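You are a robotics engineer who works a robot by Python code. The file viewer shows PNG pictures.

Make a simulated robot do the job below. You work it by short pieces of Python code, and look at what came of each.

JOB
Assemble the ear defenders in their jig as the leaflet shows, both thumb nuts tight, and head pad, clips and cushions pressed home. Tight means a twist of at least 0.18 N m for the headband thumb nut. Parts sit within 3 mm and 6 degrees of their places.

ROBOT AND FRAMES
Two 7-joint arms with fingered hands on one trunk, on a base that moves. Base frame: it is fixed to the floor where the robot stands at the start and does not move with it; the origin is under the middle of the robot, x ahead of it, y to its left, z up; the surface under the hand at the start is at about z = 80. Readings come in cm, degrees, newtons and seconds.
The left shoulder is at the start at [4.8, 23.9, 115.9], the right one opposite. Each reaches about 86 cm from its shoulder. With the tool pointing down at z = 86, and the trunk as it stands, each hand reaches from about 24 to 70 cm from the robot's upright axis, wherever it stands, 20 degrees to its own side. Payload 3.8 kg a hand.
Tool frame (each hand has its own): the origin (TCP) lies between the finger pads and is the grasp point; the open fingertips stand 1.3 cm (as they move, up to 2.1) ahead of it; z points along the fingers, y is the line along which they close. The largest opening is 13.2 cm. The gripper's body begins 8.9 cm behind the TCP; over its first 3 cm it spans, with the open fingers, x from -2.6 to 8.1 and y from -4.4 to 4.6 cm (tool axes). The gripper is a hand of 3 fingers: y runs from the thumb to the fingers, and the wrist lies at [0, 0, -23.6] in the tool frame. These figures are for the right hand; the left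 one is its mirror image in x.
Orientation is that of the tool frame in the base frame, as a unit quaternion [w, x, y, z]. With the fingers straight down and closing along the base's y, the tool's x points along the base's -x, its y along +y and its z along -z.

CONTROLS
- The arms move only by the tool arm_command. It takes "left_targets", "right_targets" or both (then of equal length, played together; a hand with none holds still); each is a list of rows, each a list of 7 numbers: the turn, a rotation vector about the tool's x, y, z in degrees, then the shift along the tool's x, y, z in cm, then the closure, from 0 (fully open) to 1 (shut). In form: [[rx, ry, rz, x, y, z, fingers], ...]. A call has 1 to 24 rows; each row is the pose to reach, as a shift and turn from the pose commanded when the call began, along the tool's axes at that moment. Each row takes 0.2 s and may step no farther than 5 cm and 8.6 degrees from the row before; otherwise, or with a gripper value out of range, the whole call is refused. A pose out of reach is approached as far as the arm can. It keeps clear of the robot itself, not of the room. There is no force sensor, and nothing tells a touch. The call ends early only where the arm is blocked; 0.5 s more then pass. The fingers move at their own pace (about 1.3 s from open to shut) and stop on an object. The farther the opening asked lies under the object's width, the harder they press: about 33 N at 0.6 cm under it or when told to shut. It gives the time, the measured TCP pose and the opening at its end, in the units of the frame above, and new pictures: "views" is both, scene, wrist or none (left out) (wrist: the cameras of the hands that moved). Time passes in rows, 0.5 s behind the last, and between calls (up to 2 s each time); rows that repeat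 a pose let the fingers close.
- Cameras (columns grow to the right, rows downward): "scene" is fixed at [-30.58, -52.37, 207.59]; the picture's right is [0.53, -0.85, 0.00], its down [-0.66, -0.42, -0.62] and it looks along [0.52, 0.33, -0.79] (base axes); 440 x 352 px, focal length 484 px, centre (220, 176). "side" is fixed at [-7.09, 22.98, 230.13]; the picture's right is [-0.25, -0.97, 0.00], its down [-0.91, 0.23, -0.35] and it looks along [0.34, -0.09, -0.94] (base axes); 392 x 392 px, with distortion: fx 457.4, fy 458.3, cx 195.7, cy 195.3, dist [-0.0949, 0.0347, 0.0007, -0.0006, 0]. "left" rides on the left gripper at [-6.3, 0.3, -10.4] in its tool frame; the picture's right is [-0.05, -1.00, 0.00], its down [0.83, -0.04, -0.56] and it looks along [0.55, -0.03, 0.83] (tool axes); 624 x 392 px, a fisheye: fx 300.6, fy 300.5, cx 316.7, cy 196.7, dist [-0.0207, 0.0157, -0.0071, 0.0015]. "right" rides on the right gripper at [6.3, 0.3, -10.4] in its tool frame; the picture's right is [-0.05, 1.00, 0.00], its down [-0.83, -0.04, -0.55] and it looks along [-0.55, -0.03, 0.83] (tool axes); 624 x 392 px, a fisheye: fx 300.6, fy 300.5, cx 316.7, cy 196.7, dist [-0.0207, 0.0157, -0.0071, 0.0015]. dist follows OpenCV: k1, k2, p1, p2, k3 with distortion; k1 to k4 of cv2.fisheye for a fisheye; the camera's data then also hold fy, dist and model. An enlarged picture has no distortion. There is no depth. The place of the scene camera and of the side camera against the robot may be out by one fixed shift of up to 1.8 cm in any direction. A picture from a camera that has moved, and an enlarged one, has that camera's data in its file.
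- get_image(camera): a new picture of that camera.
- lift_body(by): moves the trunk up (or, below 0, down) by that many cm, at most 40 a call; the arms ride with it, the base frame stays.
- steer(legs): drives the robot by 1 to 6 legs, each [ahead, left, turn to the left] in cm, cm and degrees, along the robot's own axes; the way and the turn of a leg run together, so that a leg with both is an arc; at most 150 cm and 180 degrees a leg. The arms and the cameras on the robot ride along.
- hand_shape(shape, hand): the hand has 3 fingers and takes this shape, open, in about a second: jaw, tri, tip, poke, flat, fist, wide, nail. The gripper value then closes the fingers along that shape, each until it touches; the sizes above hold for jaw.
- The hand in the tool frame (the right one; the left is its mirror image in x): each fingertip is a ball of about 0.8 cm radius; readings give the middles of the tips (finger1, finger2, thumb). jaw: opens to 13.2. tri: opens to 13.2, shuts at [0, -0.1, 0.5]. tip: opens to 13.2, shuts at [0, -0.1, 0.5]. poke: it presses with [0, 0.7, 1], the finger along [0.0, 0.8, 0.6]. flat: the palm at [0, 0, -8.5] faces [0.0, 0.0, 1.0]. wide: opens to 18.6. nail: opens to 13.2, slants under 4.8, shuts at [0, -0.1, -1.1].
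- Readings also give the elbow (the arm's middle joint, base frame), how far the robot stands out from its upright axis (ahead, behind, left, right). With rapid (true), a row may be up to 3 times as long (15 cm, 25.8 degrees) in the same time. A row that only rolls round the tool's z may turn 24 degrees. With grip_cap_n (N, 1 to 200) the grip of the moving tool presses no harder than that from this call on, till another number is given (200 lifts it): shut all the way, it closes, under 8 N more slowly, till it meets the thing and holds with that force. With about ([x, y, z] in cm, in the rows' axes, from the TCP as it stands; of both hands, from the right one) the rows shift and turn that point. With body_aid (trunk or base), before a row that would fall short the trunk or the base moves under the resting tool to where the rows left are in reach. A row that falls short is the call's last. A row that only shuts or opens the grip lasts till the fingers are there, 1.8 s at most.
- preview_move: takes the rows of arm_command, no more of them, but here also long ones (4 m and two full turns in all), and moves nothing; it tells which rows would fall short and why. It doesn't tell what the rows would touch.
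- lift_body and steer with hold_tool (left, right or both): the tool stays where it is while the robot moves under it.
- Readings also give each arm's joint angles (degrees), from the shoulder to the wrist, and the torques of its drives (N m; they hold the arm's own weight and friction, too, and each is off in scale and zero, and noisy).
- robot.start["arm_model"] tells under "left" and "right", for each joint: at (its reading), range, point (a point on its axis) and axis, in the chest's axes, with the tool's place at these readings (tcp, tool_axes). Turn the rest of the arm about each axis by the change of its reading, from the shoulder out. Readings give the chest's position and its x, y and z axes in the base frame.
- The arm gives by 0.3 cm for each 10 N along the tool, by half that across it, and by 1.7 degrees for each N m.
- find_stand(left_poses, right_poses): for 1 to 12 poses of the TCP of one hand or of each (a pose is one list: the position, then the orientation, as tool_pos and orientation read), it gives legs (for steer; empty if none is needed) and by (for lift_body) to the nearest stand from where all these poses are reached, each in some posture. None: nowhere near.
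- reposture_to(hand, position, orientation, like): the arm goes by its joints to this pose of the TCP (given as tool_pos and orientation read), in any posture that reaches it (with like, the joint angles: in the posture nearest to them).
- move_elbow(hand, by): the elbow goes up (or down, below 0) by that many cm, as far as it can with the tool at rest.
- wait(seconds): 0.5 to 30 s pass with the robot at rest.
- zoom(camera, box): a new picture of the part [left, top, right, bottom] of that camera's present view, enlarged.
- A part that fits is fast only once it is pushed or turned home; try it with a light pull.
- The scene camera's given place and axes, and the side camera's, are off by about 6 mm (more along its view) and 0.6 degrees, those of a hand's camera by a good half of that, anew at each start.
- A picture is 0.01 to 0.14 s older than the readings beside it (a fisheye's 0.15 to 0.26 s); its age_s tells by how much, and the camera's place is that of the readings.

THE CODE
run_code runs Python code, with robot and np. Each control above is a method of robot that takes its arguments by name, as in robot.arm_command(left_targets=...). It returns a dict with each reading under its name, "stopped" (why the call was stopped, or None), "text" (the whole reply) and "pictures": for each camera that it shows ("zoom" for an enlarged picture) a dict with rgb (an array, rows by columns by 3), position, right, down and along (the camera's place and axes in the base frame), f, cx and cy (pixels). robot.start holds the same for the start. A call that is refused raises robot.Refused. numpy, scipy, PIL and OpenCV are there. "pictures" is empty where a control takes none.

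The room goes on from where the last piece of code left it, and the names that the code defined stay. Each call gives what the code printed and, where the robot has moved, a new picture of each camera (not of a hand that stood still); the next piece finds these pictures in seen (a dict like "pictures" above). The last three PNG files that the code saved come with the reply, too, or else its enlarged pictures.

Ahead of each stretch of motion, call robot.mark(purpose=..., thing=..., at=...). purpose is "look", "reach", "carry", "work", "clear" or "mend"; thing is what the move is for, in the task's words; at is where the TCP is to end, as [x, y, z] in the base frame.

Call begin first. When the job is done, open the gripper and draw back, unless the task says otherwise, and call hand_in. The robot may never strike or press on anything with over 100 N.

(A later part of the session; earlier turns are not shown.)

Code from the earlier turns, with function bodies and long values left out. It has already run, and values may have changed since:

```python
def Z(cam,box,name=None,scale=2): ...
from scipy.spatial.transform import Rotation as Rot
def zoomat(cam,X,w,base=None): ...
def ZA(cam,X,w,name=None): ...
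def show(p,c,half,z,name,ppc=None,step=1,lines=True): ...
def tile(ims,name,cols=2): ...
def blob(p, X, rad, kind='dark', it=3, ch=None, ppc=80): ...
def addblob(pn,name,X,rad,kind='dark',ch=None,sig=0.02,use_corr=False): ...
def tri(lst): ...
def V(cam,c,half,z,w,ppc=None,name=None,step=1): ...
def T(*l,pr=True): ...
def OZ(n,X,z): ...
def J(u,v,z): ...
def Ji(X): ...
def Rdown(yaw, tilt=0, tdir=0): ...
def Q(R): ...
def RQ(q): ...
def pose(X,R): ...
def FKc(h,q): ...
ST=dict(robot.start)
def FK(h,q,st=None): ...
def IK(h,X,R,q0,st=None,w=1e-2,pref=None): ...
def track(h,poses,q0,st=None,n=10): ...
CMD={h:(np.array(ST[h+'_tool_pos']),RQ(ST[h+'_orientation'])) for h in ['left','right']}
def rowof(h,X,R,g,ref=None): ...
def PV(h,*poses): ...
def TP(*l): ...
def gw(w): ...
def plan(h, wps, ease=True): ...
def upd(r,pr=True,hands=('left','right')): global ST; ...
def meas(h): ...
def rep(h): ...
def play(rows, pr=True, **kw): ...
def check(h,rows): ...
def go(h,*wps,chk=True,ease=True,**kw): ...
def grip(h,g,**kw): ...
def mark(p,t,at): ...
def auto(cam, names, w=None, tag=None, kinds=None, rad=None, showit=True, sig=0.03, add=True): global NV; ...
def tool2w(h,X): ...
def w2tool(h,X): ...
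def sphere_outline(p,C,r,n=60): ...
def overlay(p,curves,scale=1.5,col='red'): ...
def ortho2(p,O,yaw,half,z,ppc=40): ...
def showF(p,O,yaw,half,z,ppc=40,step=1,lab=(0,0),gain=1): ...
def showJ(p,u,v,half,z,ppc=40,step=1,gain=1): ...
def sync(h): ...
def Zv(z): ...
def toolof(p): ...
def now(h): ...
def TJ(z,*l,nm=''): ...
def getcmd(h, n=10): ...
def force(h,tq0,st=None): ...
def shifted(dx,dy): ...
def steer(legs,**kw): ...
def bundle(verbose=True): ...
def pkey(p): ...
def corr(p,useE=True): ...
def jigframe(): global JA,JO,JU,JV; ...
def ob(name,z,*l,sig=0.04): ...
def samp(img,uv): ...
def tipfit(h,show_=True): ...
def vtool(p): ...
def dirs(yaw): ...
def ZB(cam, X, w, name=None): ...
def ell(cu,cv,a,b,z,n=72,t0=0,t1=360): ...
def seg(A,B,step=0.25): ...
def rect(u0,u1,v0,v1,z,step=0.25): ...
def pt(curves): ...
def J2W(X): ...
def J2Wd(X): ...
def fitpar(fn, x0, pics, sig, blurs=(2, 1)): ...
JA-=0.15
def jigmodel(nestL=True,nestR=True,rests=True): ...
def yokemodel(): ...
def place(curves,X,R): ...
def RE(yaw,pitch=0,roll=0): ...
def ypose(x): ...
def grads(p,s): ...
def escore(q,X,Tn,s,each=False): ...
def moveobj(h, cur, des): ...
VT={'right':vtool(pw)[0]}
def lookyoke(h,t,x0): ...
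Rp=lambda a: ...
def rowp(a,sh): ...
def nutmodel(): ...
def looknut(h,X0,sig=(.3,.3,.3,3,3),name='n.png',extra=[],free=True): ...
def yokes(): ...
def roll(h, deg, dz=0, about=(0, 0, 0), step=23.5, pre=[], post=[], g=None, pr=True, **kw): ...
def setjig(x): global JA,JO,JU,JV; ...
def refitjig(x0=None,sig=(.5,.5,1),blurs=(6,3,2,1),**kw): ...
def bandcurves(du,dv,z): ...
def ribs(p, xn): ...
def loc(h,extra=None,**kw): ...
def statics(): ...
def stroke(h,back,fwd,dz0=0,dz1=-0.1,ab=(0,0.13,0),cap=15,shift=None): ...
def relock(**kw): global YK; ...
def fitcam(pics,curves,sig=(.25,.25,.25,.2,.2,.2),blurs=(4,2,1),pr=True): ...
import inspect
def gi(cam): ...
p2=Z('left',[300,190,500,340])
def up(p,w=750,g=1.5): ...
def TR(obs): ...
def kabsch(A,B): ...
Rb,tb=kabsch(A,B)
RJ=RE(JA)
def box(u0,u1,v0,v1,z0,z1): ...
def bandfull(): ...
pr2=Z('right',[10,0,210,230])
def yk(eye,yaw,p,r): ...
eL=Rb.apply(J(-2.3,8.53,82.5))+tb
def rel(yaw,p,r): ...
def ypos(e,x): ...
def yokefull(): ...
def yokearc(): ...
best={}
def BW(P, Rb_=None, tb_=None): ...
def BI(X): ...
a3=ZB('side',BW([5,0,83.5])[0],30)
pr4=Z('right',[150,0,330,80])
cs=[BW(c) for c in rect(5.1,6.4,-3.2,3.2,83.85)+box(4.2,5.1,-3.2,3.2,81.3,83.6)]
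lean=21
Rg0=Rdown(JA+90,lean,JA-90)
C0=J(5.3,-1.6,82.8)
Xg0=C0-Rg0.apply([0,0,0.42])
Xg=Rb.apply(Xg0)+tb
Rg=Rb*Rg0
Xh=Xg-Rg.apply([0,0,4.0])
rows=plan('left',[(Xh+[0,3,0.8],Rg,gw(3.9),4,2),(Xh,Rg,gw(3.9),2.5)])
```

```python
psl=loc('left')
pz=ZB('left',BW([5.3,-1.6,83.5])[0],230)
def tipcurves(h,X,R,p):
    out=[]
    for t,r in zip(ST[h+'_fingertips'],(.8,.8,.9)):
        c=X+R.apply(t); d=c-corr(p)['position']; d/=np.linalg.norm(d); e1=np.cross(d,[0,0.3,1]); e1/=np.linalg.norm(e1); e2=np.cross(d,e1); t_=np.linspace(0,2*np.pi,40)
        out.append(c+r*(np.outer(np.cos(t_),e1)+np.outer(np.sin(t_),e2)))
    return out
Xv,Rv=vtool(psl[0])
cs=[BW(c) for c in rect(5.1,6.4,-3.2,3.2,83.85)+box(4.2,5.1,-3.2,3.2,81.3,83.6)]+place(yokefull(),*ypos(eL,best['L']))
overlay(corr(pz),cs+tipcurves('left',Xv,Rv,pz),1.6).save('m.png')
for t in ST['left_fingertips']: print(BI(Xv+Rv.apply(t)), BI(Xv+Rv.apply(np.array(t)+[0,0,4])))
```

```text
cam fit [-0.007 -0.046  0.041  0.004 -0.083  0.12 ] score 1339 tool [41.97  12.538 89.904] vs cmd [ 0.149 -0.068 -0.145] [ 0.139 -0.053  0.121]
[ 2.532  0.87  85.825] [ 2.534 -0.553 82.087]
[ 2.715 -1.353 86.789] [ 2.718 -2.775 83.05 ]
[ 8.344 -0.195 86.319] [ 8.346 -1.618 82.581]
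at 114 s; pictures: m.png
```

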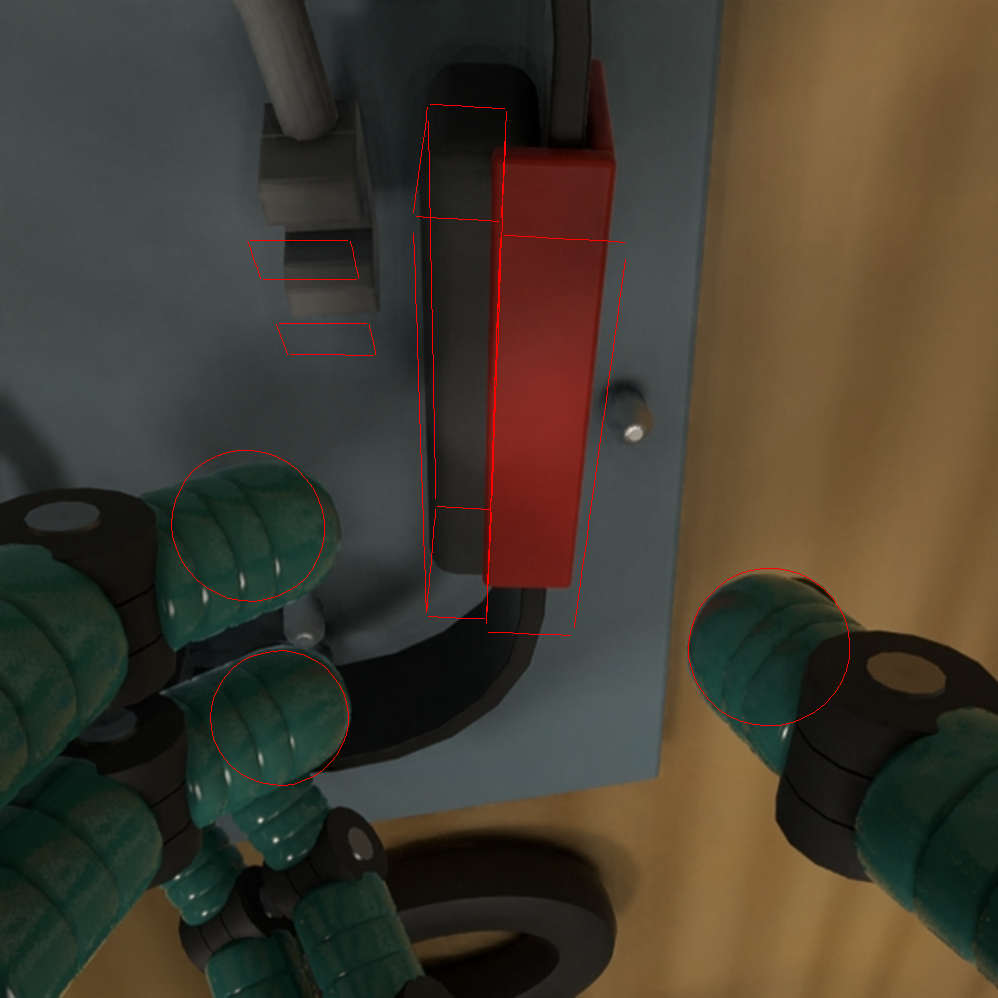

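```python
psr=loc('right')
qL1=pz; qL2=Z('left',[230,0,400,240]); qL2['cam']='left'
qR1=Z('right',[200,0,420,200]); qR1['cam']='right'
qR2=Z('right',[250,110,410,270]); qR2['cam']='right'
qs=ZB('side',J(-3,0,84),90); qc=ZB('scene',J(-3,0,84),100)
def bandmodel(nutz=84.7,nutR=True):
    c=rect(5.1,6.4,-3.2,3.2,83.85,.1)
    for s in (1,-1):
        for r in (4.2,4.6):
            t=np.radians(np.linspace(0,90,25)); c.append(np.c_[1.35+r*np.sin(t),s*(4.13+r*np.cos(t)),np.full(25,83.52)])
        c+=rect(-3.55,-0.55,s*8.53-1.0,s*8.53+1.0,82.33)
    if nutR: c+=[ell(-2.3,-8.53,1.183,1.183,nutz,60),ell(-2.3,-8.53,.338,.338,nutz,30)]
    c+=[ell(-2.3,8.53,.2,.2,84.33,20)]
    return c
PIV=BW([-3.55,-9.53,81.12])[0]
def bupd(x,Rb_,tb_,piv):
    dR=RJ*Rot.from_rotvec(np.radians(x[3:6]))*RJ.inv(); return dR*Rb_, piv+dR.apply(tb_-piv)+RJ.apply(x[:3])
BM=bandmodel()
def fitband(pics,inits,sig=(.2,.2,.2,2,2,2),piv=None,model=None,blurs=(6,4,2,1)):
    piv=PIV if piv is None else piv; res=[]; M=[J2W(c) for c in (model or BM)]
    def fn(x):
        R_,t_=bupd(x,Rb,tb,piv); return [R_.apply(c)+t_ for c in M]
    for i in inits:
        x=fitpar(fn,i,pics,sig,blurs=blurs); x=fitpar(fn,x,pics,np.array(sig)*.5,blurs=(2,1)); X,Tn=pt(fn(x)); res.append((sum(escore(corr(q),X,Tn,1) for q in pics),x))
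    res.sort(key=lambda r:-r[0]); print(res[:3]); return res[0][1],fn
x,fn=fitband([qL1,qL2,qR1,qR2,qs,qc],[np.array([0,0,0,r,p,y]) for r,p,y in ((-4,0,0),(-6,0,0),(-5,2,1),(-3,0,2))])
tile([overlay(corr(p),fn(x),600/p['rgb'].shape[1]) for p in (qL1,qL2,qR1,qR2,qs,qc)],'m.png',3)
```

```text
cam fit [-0.259 -0.103  0.191 -0.071 -0.142  0.198] score 706 tool [35.568  6.867 85.274] vs cmd [ 0.335 -0.053  0.251] [-0.189 -0.358 -0.646]
[(np.float64(2269.7463037664747), array([-0.114,  0.134,  0.055, -2.647,  2.313,  0.293])), (np.float64(2261.6985200771896), array([-0.077, -0.031,  0.078, -5.307,  1.43 , -0.407])), (np.float64(2257.2629195114305), array([-0.109, -0.012,  0.062, -4.748,  1.823, -0.351]))]
at 114 s; pictures: m.png
```

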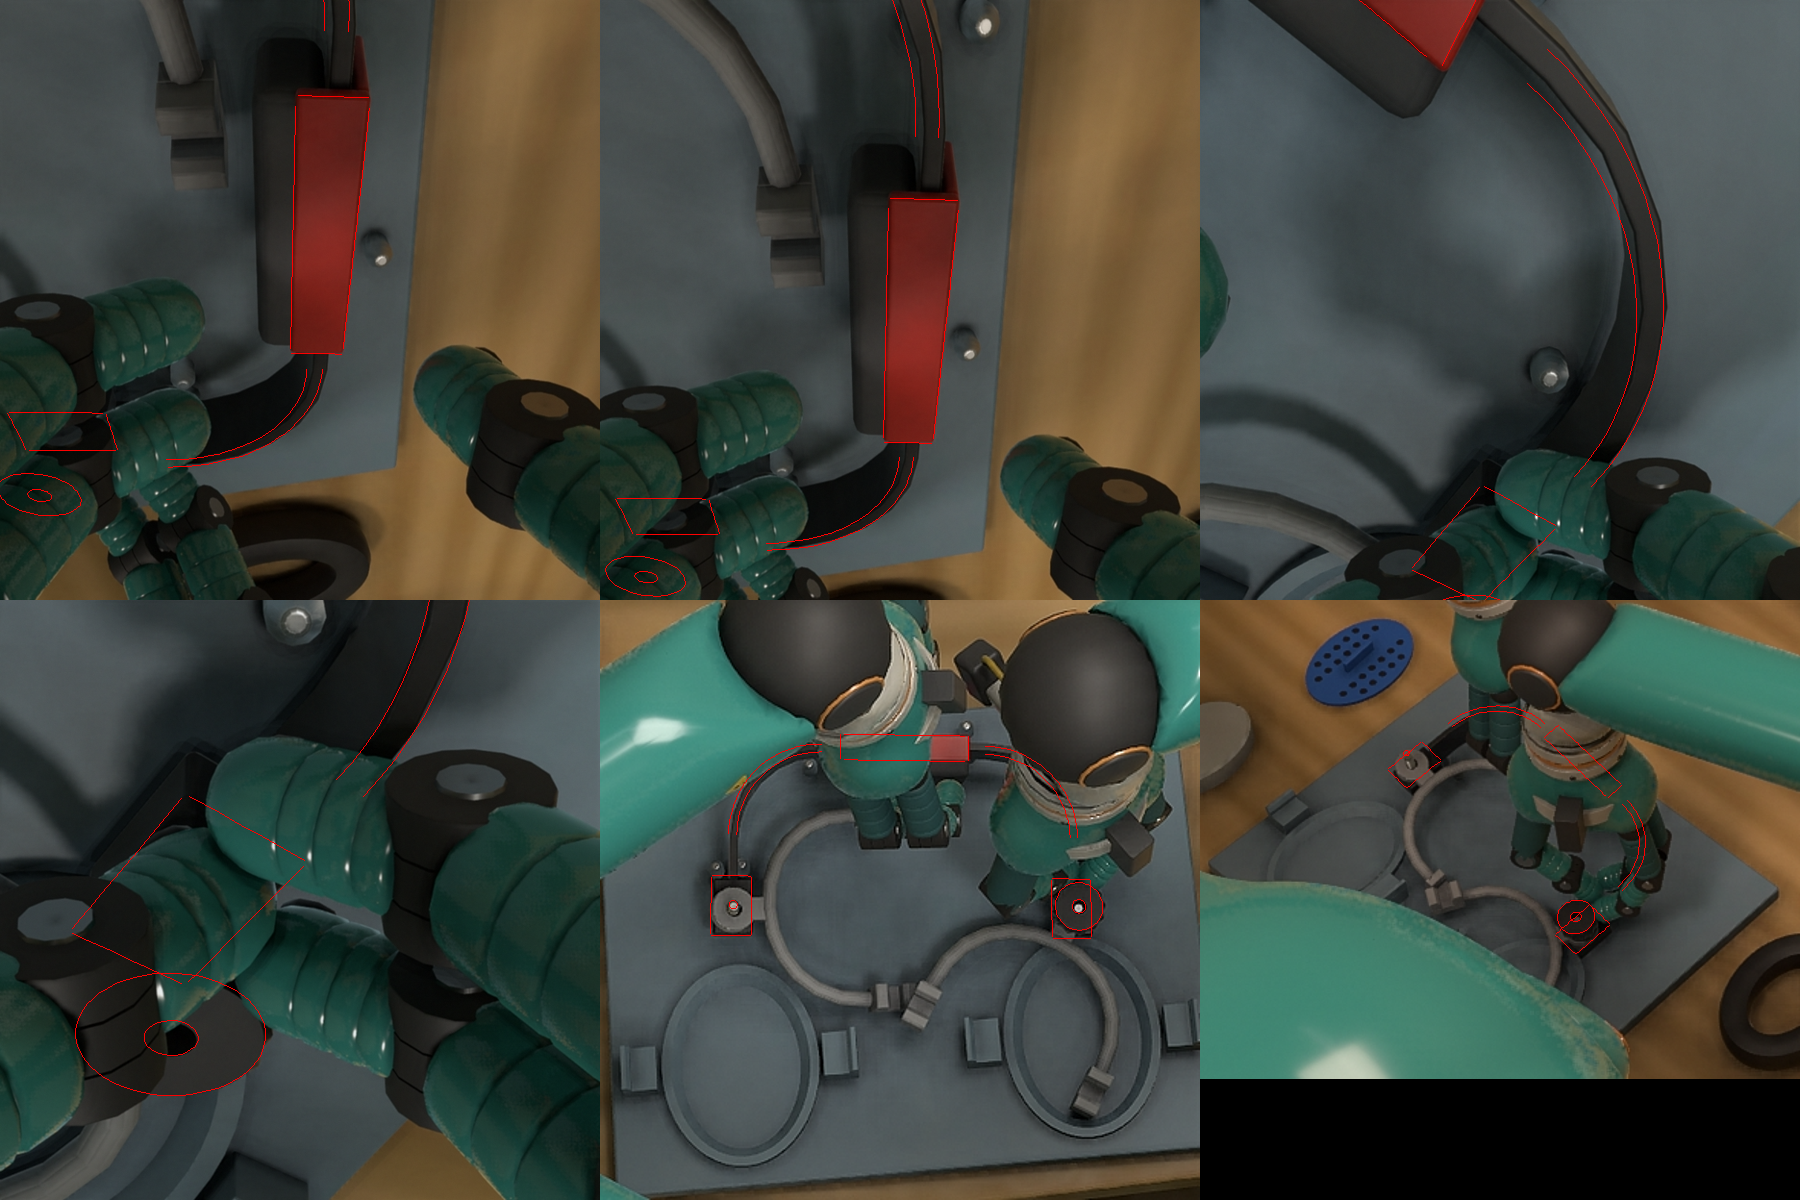

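```python
SL,e=TR([(qs,(133,305),600),(qc,(210,163),600)]); print('left stud tip',Ji(SL),e)
PC,e=TR([(qL1,(291,353),600),(qR1,(244,70),600)]); print('pad corner',Ji(PC),e)
NR,e=TR([(qR2,(172,440),600),(qs,(481,306),600),(qc,(375,316),600)]); print('nut',Ji(NR),e)
A=np.array([J(-2.3,8.53,84.33),J(-2.3,-8.53,84.7),J(5.1,-3.2,83.85)]); B=np.array([SL,NR,PC])
Rb,tb=kabsch(A,B); print('res',Rb.apply(A)+tb-B, (RJ.inv()*Rb*RJ).as_euler('ZYX',degrees=True))
x,fn=fitband([qL1,qL2,qR1,qR2,qs,qc],[np.zeros(6)],sig=(.1,.1,.1,.7,.7,.7),blurs=(2,1)); Rb,tb=bupd(x,Rb,tb,PIV); print((RJ.inv()*Rb*RJ).as_euler('ZYX',degrees=True))
eL=BW([-2.3,8.53,82.5])[0]; eR=BW([-2.3,-8.53,82.4])[0]
qL3=Z('left',[60,0,300,200]); qL3['cam']='left'
res=[]
for p_ in (-16,-13,-10):
    x=fitpar(lambda x:place(yokefull(),*ypos(eL,x)),np.r_[-.1,.07,.35,93.5,p_,0],[qL1,qL3,qs],[.1,.1,.15,2,3,3],blurs=(4,2,1)); X,Tn=pt(place(yokefull(),*ypos(eL,x))); res.append((sum(escore(corr(q),X,Tn,1) for q in (qL1,qL3,qs)),x))
res.sort(key=lambda r:-r[0]); print(res); best['L']=res[0][1]
X,R=ypos(eL,best['L']); print([BI(X+R.apply([uu,-vv,1.5])) for uu in(-1.08,1.08) for vv in (4.11,5.31)], 'near fork low corner',Ji(X+R.apply([-1.08,5.31,0])))
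cs=[BW(c) for c in BM]+place(yokefull(),X,R)
tile([overlay(corr(p),cs,700/p['rgb'].shape[1]) for p in (qL1,qL3,qR1,qs)],'m.png',2)
```

```text
left stud tip [-3.168  8.233 85.54 ] [0.09, 0.11]
pad corner [ 3.284 -4.016 85.904] [0.01, 0.01]
nut [-4.466 -8.834 85.156] [0.01, 0.07, 0.08]
res [[-0.023 -0.013 -0.002]
 [-0.004  0.04  -0.   ]
 [ 0.027 -0.027  0.002]] [ -4.569 -10.533   2.549]
[(np.float64(2261.4269287244692), array([-0.05 ,  0.035, -0.048,  0.875,  0.529,  0.104]))]
[-4.615 -9.936  3.392]
[(np.float64(969.1353110866719), array([ -0.226,   0.1  ,   0.808,  93.41 , -16.161,   3.105])), (np.float64(956.7586095565794), array([ -0.147,   0.139,   0.539,  93.424, -13.568,   2.897])), (np.float64(757.0196778607691), array([ -0.127,   0.037,   0.546,  93.468, -11.457,  -0.955]))]
[array([ 2.303,  0.049, 82.101]), array([ 3.498,  0.139, 82.039]), array([ 2.179,  2.12 , 82.702]), array([ 3.374,  2.21 , 82.64 ])] near fork low corner [-8.08  -0.016 81.263]
at 114 s; pictures: m.png
```

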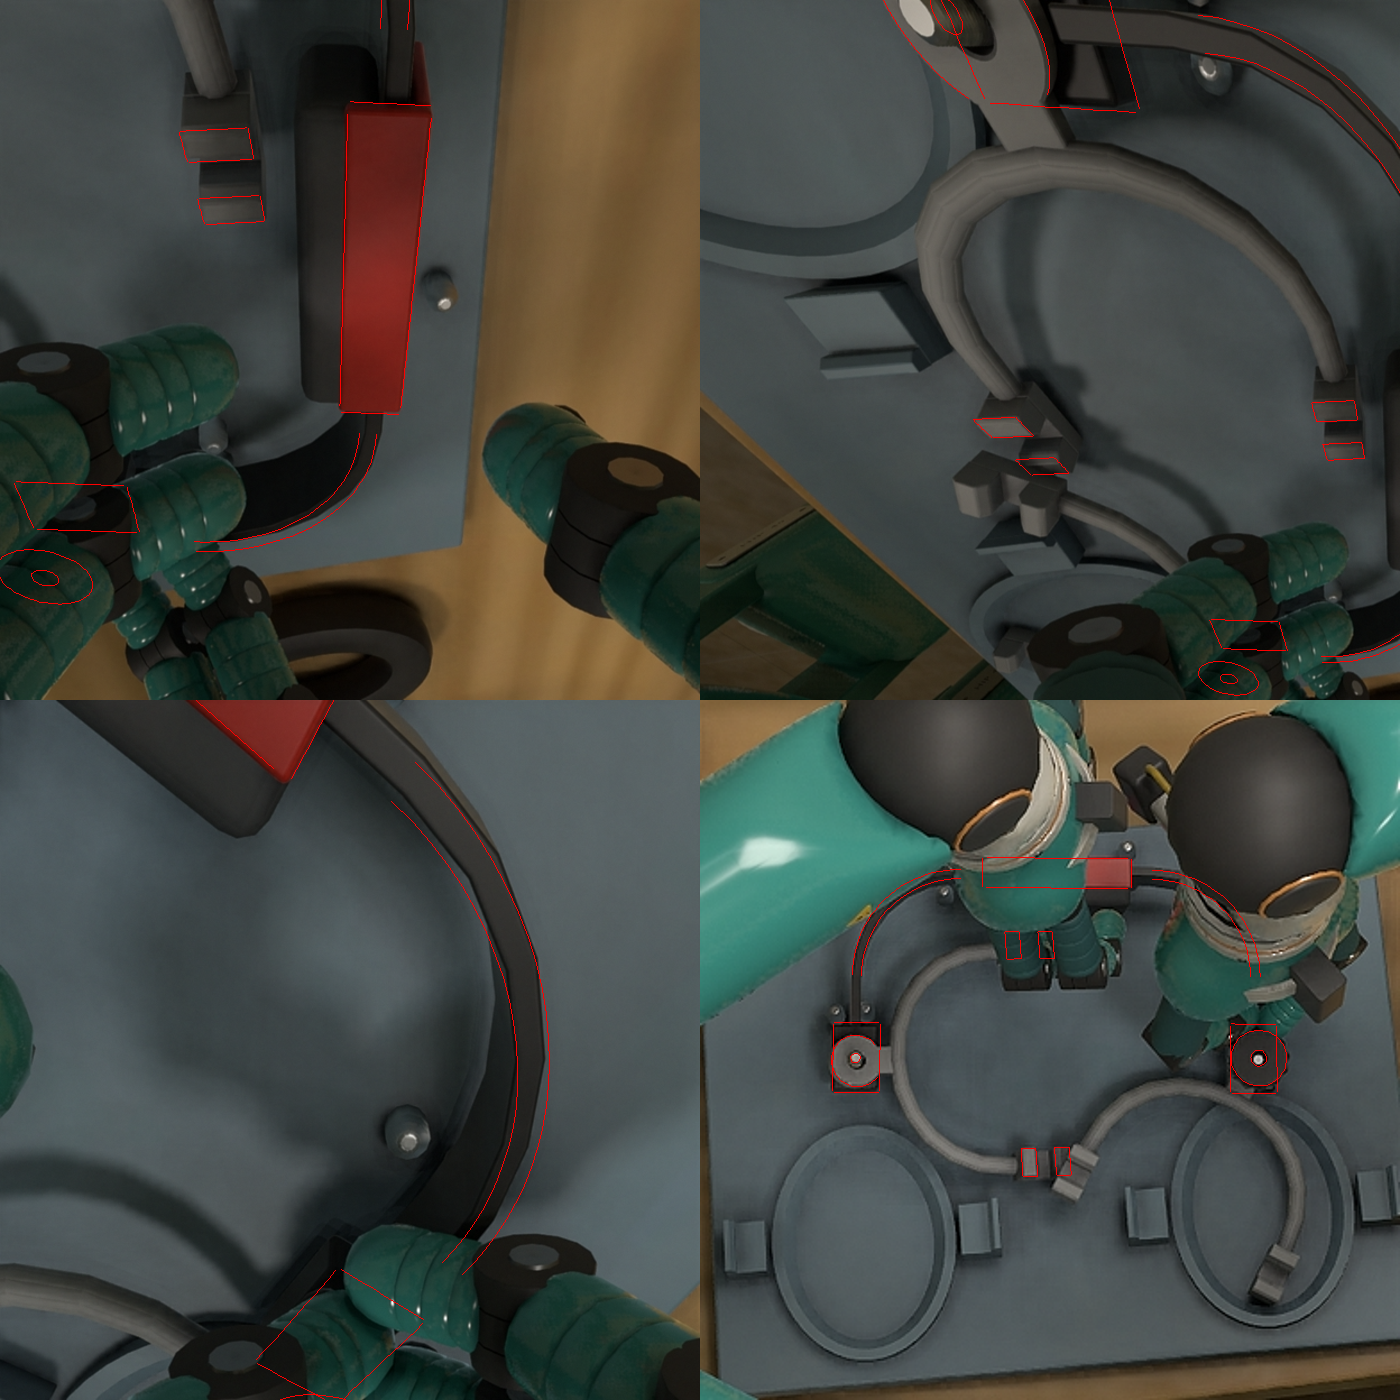

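```python
lean=19
Rg0=Rdown(JA+90,lean,JA-90); C0=J(5.3,-1.7,82.8); Xg0=C0-Rg0.apply([0,0,0.42])
Xg=Rb.apply(Xg0)+tb; Rg=Rb*Rg0
off=VT['left']-CMD['left'][0]; print(off)
Xc=Xg-off
rows=plan('left',[(Xc-Rg.apply([0,0,2.2]),Rg,gw(3.9),2,1),(Xc,Rg,gw(3.9),1.2)])
assert check('left',rows)
tqR0=list(ST['right_joint torques'])
play({'left':rows})
```

```text
[ 0.149 -0.068 -0.145]
4 rows; every row is in reach
t=115.4 left at [42.33 12.02 85.52] d=[0.062 0.111 0.025] dR=[ 0.137 -0.204  0.036] w=3.93 elbow=[24.98, 44.38, 112.65] v=26.7
   q=[70.9, 70.9, -64.8, 120.2, -98.2, 64.0, 48.6] tq=[10.27, 7.0, 6.65, 1.13, 0.16, -0.34, -0.18]
   tips=[[-1.22, 2.9, 0.54], [1.2, 2.72, 0.43], [-0.04, -2.91, 0.46]]
at 115 s; pictures: scene, left, side
```

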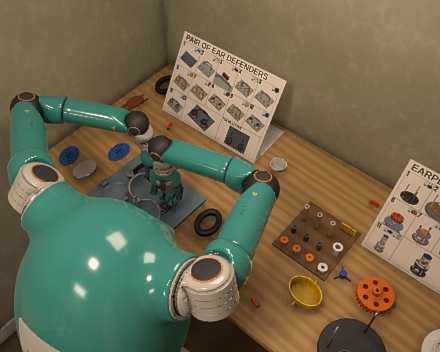

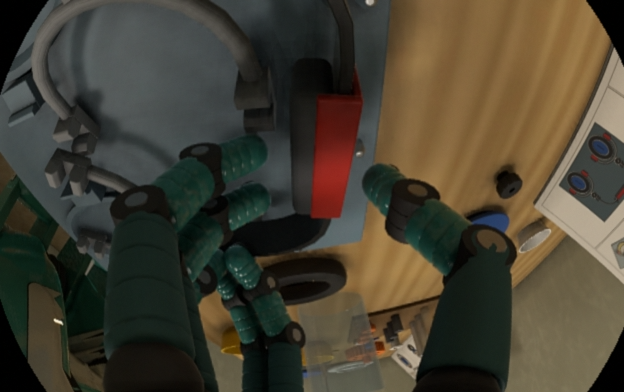

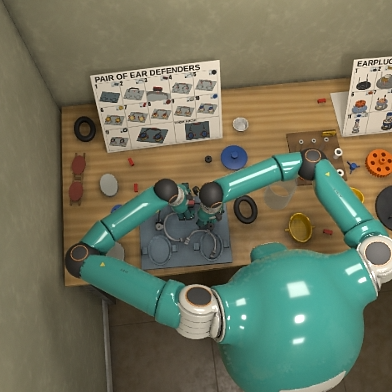

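```python
psl=loc('left')
qL1=Z('left',[200,40,420,260]); qL1['cam']='left'
qL2=Z('left',[230,0,400,140]); qL2['cam']='left'
qR1=Z('right',[200,0,420,200]); qR1['cam']='right'
qs=ZB('side',J(-3,0,84),90); qc=ZB('scene',J(-3,0,84),100)
x,fn=fitband([qL1,qL2,qR1,qs,qc],[np.array([0,0,0,r,0,0]) for r in (0,-1.5)],sig=(.1,.1,.1,1,.7,.7),blurs=(4,2,1)); Rb,tb=bupd(x,Rb,tb,PIV); print((RJ.inv()*Rb*RJ).as_euler('ZYX',degrees=True))
Xv,Rv=vtool(psl[0])
for t in ST['left_fingertips']: print(BI(Xv+Rv.apply(t)))
cs=[BW(c) for c in BM+box(4.2,5.1,-3.2,3.2,81.3,83.55)]
tile([overlay(corr(p),cs+tipcurves('left',Xv,Rv,p),700/p['rgb'].shape[1]) for p in (qL1,qR1)],'m.png',2)
```

```text
cam fit [ 0.055 -0.082  0.079 -0.082  0.011 -0.011] score 816 tool [42.295 11.946 85.541] vs cmd [0.027 0.037 0.047] [ 0.192 -0.212 -0.014]
[(np.float64(1664.6329719234368), array([ 0.024,  0.112, -0.062,  0.517, -0.303,  0.071])), (np.float64(1605.939712075843), array([-0.014,  0.073, -0.059, -0.147, -0.434, -0.405]))]
[ -4.64  -10.196   3.941]
[ 2.296 -0.589 82.454]
[ 2.476 -2.837 83.358]
[ 8.106 -1.68  82.91 ]
at 115 s; pictures: m.png
```

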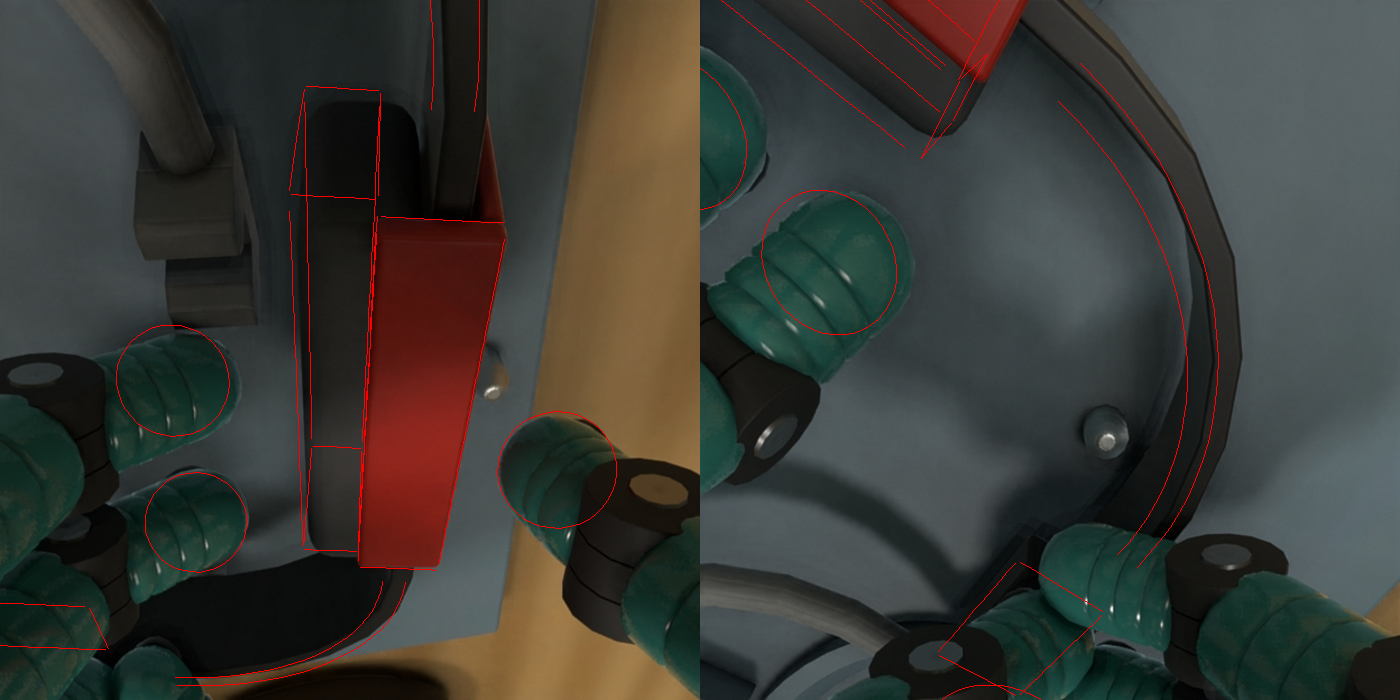

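```python
Rg=Rb*Rdown(JA+90,15,JA-90)
Xc=CMD['left'][0]+Rb.apply(RJ.apply([0.08,0,-0.2]))
rows=[(Xc,Rg,gw(3.9)),(Xc,Rg,1.0)]
assert check('left',rows)
play({'left':rows},grip_cap_n=22)
print(force('right',tqR0))
```

```text
2 rows; every row is in reach
t=117.3 left at [42.5  11.75 85.4 ] d=[ 0.119 -0.144  0.088] dR=[-0.366  0.043 -0.244] w=1.87 elbow=[25.73, 43.76, 112.63] v=26.3
   q=[72.6, 69.1, -66.1, 121.0, -102.1, 67.5, 52.7] tq=[12.1, 6.28, 6.98, 0.49, -0.12, -0.2, -0.17]
   tips=[[-1.16, 1.52, 0.54], [1.22, 1.56, 0.57], [0.0, -1.73, 0.24]]
[-0.183 -0.681  0.347 -0.021 -0.048  0.012]
at 117 s; pictures: scene, left, side
```

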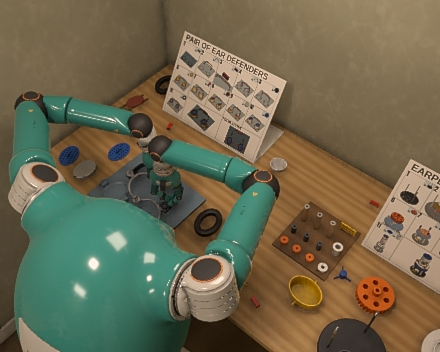

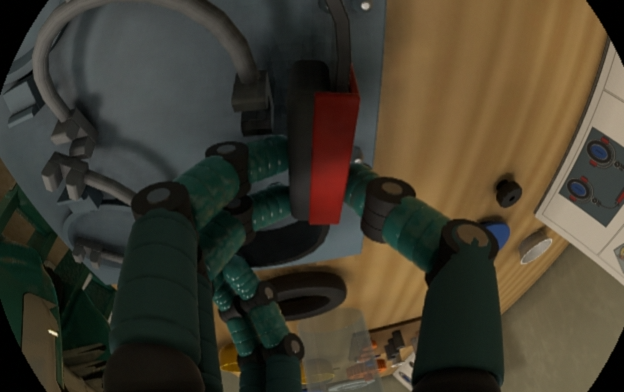

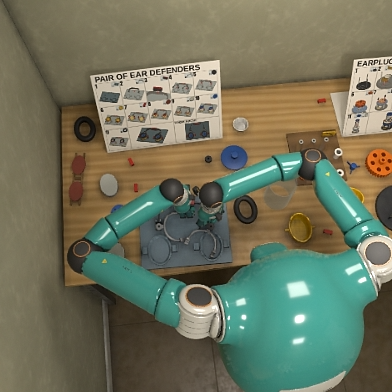

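```python
def bandmodel(nutz=84.7,nutR=True):
    c=rect(5.1,6.4,-3.2,3.2,83.85,.1)
    for s in (1,-1):
        for r in (4.2,4.6):
            t=np.radians(np.linspace(0,90,25)); c.append(np.c_[1.38+r*np.sin(t),s*(4.13+r*np.cos(t)),np.full(25,83.52)])
        c+=rect(-3.55,-0.55,s*8.53-1.0,s*8.53+1.0,82.33)
    if nutR: c+=[ell(-2.3,-8.53,1.183,1.183,nutz,60),ell(-2.3,-8.53,.338,.338,nutz,30)]
    c+=[ell(-2.3,8.53,.2,.2,84.33,20)]
    return c
BM=bandmodel()
def ZC(cam,box):
    p=Z(cam,box); p['cam']=cam; return p
psl=loc('left')
qL1=ZC('left',[200,40,420,260]); qL2=ZC('left',[60,0,300,200]); qR2=ZC('right',[250,110,410,270]); qR1=ZC('right',[200,0,420,200])
qs=ZB('side',J(-3,0,84),90); qc=ZB('scene',J(-3,0,84),100)
x,fn=fitband([qL1,qR2,qR1,qs,qc],[np.array([0,0,0,r,0,0]) for r in (0,-1.5,1.5)],sig=(.1,.1,.1,1,.7,.7),blurs=(4,2,1)); Rb,tb=bupd(x,Rb,tb,PIV); print((RJ.inv()*Rb*RJ).as_euler('ZYX',degrees=True))
Xv,Rv=vtool(psl[0])
for t in ST['left_fingertips']: print(BI(Xv+Rv.apply(t)))
cs=[BW(c) for c in BM]
tile([overlay(corr(p),cs,600/p['rgb'].shape[1]) for p in (qL1,qL2,qR1,qR2,qs,qc)],'m.png',3)
```

```text
cam fit [-0.038 -0.085 -0.139 -0.014  0.093  0.093] score 772 tool [42.394 11.934 85.347] vs cmd [0.013 0.039 0.035] [-0.381 -0.072 -0.251]
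[(np.float64(1457.264631852543), array([ 0.006,  0.051, -0.065,  1.261,  0.295,  0.374])), (np.float64(1456.4155751719902), array([ 0.   ,  0.048, -0.072,  1.26 ,  0.342,  0.343])), (np.float64(1428.0008089120417), array([-0.036, -0.011,  0.034,  0.288,  0.37 ,  0.024]))]
[-4.483 -9.802  5.193]
[ 3.767 -0.622 82.24 ]
[ 3.709 -2.91  82.894]
[ 7.005 -1.663 82.894]
at 117 s; pictures: m.png
```

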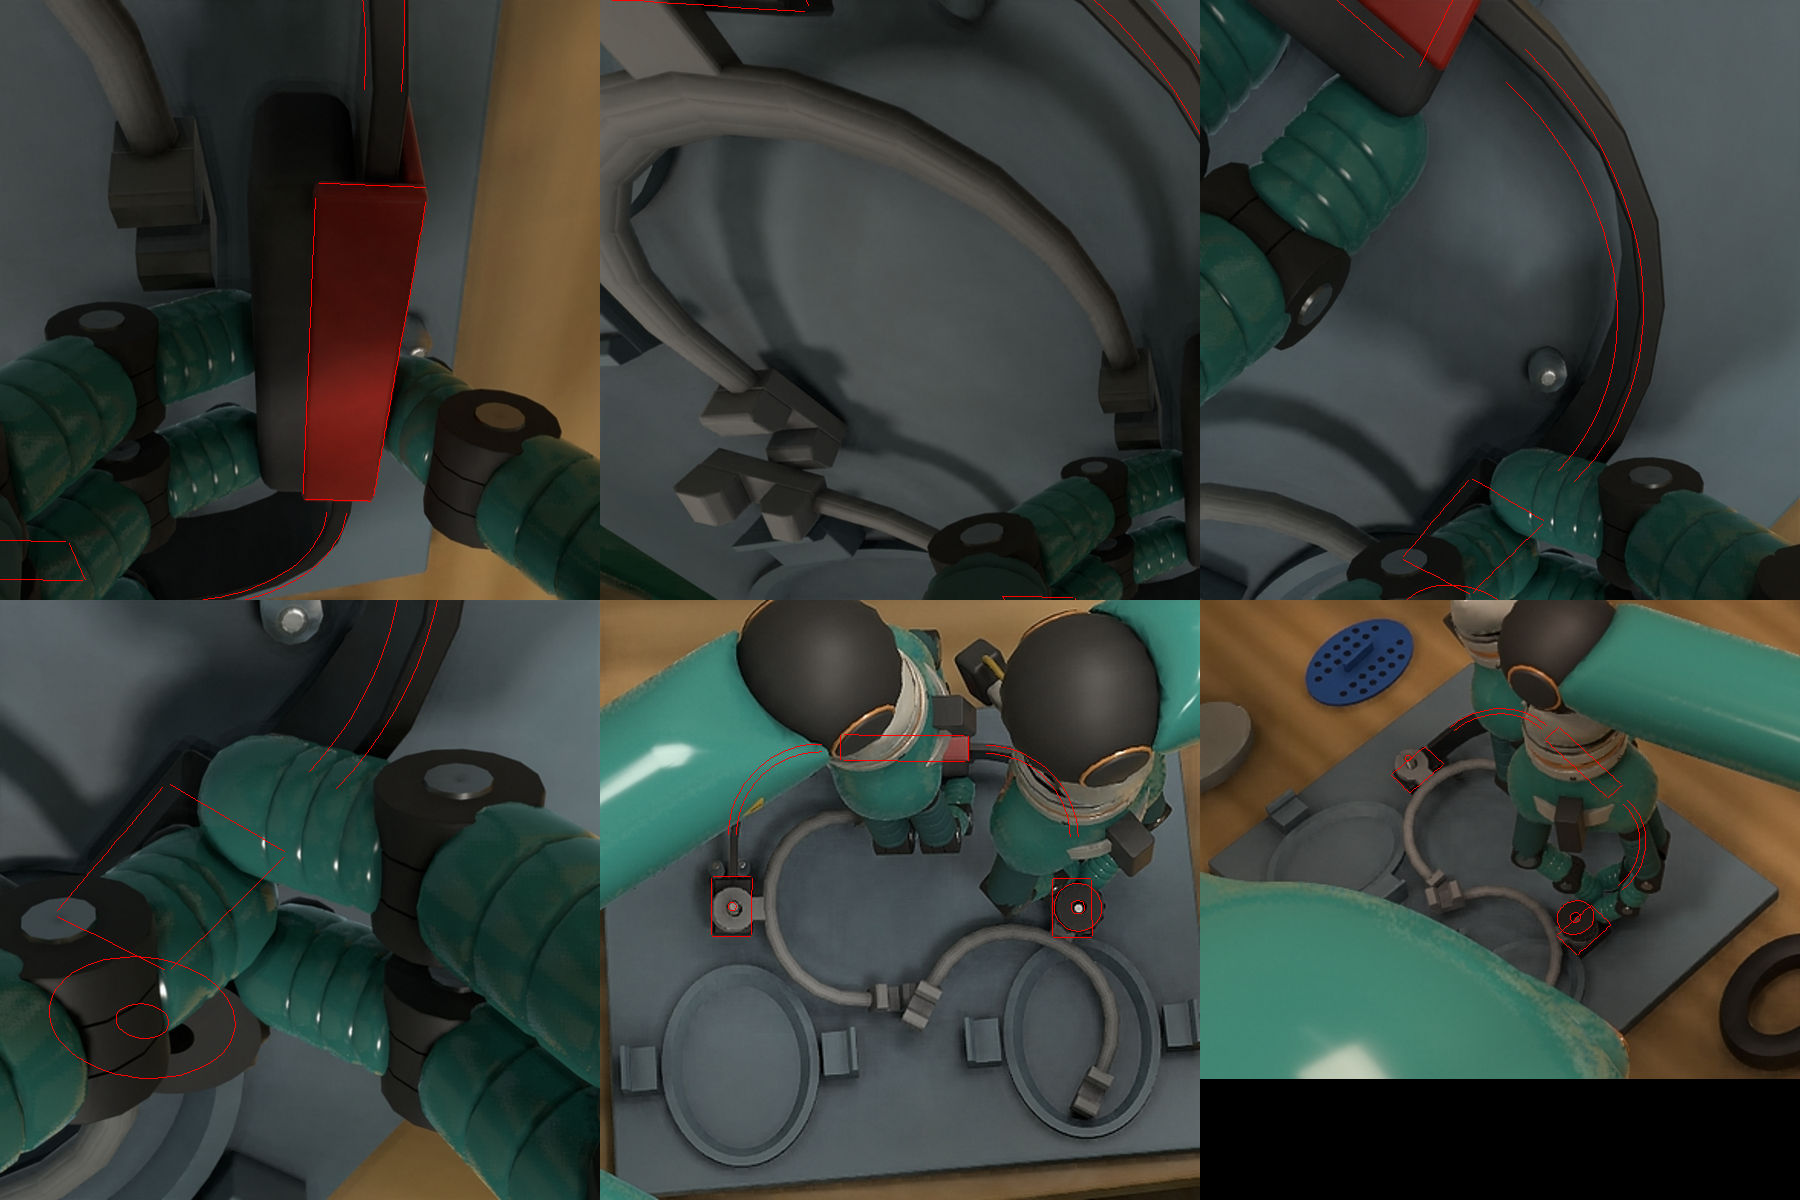

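```python
Rb,tb=kabsch(A,B)
LIFT=4.0
VT['left']=Xv
cur=(BW([5.3,0,83])[0],Rb); des=(J(5.3,0,83+LIFT),Rot.identity())
XL,RL=moveobj('left',cur,des); print(Ji(XL))
XL0,RL0=CMD['left']
rl=[(XL0,RL0,1.0)]*3+plan('left',[(XL0+[0.1,0,1.2],RL0,1.0,1.0,0.6),(XL,RL,1.0,1.0)])
XR0,RR0=CMD['right']
rr=plan('right',[(XR0+RJ.apply([0.55,0,0.6]),RR0,1.0,1.0,0.3),(XR0+RJ.apply([0.4,0,4.2]),RR0,1.0,2.5,1.5),(J(-7.9,-6,90.6),Rdown(-122),1.0,2.5)])
print(len(rl),len(rr))
assert check('left',rl) and check('right',rr)
mark('mend','headband',XL)
play({'left':rl,'right':rr})
Rb,tb=Rot.identity(),np.array([0,0,LIFT])
```

```text
[ 5.223 -1.534 87.146]
7 7
7 rows; every row is in reach
7 rows; right hand would fall short: row 5, 6, 7 (row 5: the arm would meet the other arm; short by 0.9 cm and 5.0 degrees; another posture of the arm reaches the last pose; with body_aid the robot looks for a place from which the rows are in reach)
Traceback (most recent call last):
  File "code115", line 11, in <module>
    assert check('left',rl) and check('right',rr)
           ^^^^^^^^^^^^^^^^^^^^^^^^^^^^^^^^^^^^^^
AssertionError
at 117 s; pictures: scene, side
```

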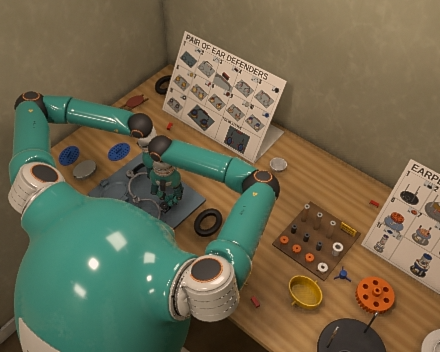

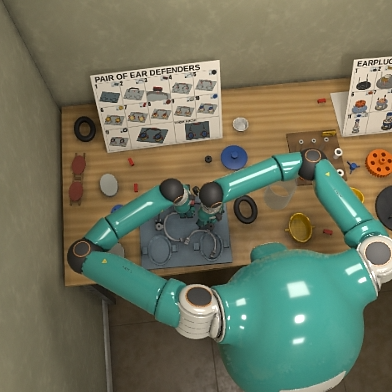

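```python
def check2(rows):
    N=max(len(v) for v in rows.values()); rows={h:v+[v[-1]]*(N-len(v)) for h,v in rows.items()}
    idx=list(range(N)) if N<=24 else list(np.linspace(0,N-1,24).round().astype(int))
    r=robot.preview_move(**{h+'_targets':[rowof(h,*v[i]) for i in idx] for h,v in rows.items()}); t=[l for l in r['text'].split('\n') if 'fingertips' not in l]
    print(N,'rows;',t); return 'short' not in r['text']
rr=plan('right',[(XR0+RJ.apply([0.55,0,0.6]),RR0,1.0,1.0,0.3),(XR0+RJ.apply([0.2,-0.3,4.2]),RR0,1.0,2.5,1.5),(J(-8.2,-6.8,90.6),Rdown(-135),1.0,2.5)])
assert check2({'left':rl,'right':rr})
mark('mend','headband',XL)
play({'left':rl,'right':rr})
Rb,tb=Rot.identity(),np.array([0,0,LIFT])
```

```text
7 rows; ['every row is in reach']
t=119.3 left at [43.94 12.46 87.25] d=[-0.101  0.002  0.104] dR=[-0.048 -0.305 -0.317] w=1.87 elbow=[27.45, 42.06, 113.01] v=24.9
   q=[76.6, 66.1, -64.5, 109.8, -87.9, 74.9, 48.4] tq=[12.3, 6.75, 7.01, 0.9, 0.16, -0.26, -0.07]
   tips=[[-1.16, 1.52, 0.54], [1.22, 1.56, 0.57], [0.0, -1.73, 0.24]]
t=119.3 right at [30.07  9.44 90.74] d=[ 0.144 -0.077  0.14 ] dR=[-0.044  0.106  0.178] w=0.0 elbow=[36.21, -19.51, 113.49] v=-34.4
   q=[100.8, 10.3, -72.7, 98.2, 84.1, -92.2, 152.9] tq=[15.57, 3.26, 4.88, 0.92, 0.12, 0.01, -0.07]
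   tips=[[1.18, 0.31, 0.39], [-1.2, 0.16, 0.37], [0.01, -0.46, 0.2]]
at 119 s; pictures: scene, right, left, side
```

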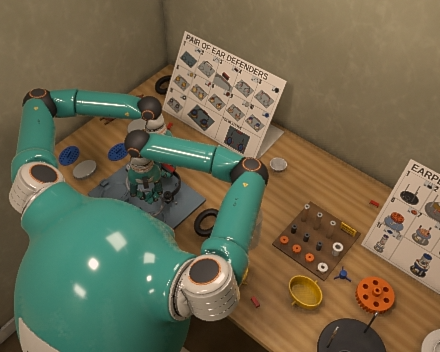

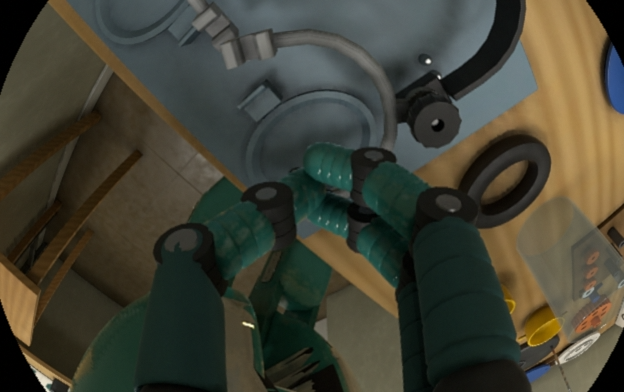

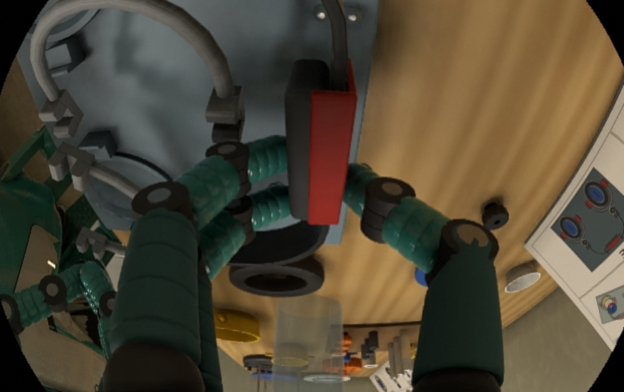

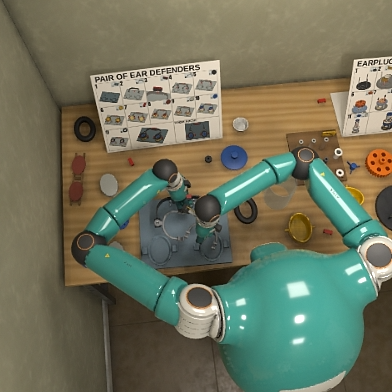

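```python
psl=loc('left'); psr=loc('right')
qL1=ZC('left',[200,40,420,260]); qL2=ZC('left',[20,0,260,270]); qRn=ZB('right',BW([-2.3,-8.53,83.5])[0],110); qR1=ZC('right',[160,0,330,130]); qR2=ZC('right',[340,0,540,170])
qs=ZB('side',J(-3,0,86),90); qc=ZB('scene',J(-3,0,86),100)
cs=[BW(c) for c in BM]
tile([overlay(corr(p),cs,600/p['rgb'].shape[1]) for p in (qRn,qL2,qR1,qR2,qs,qc)],'m.png',3)
up(qRn,1000,1.8).save('n.png')
```

```text
cam fit [-0.134 -0.049 -0.03   0.03   0.051  0.102] score 1126 tool [43.921 12.467 87.241] vs cmd [-0.12   0.009  0.095] [-0.138 -0.399 -0.22 ]
cam fit [-0.171 -0.181  0.022 -0.15  -0.351  0.533] score 1877 tool [29.999  9.605 90.75 ] vs cmd [0.073 0.088 0.15 ] [-0.198  0.173 -0.29 ]
at 119 s; pictures: m.png, n.png
```

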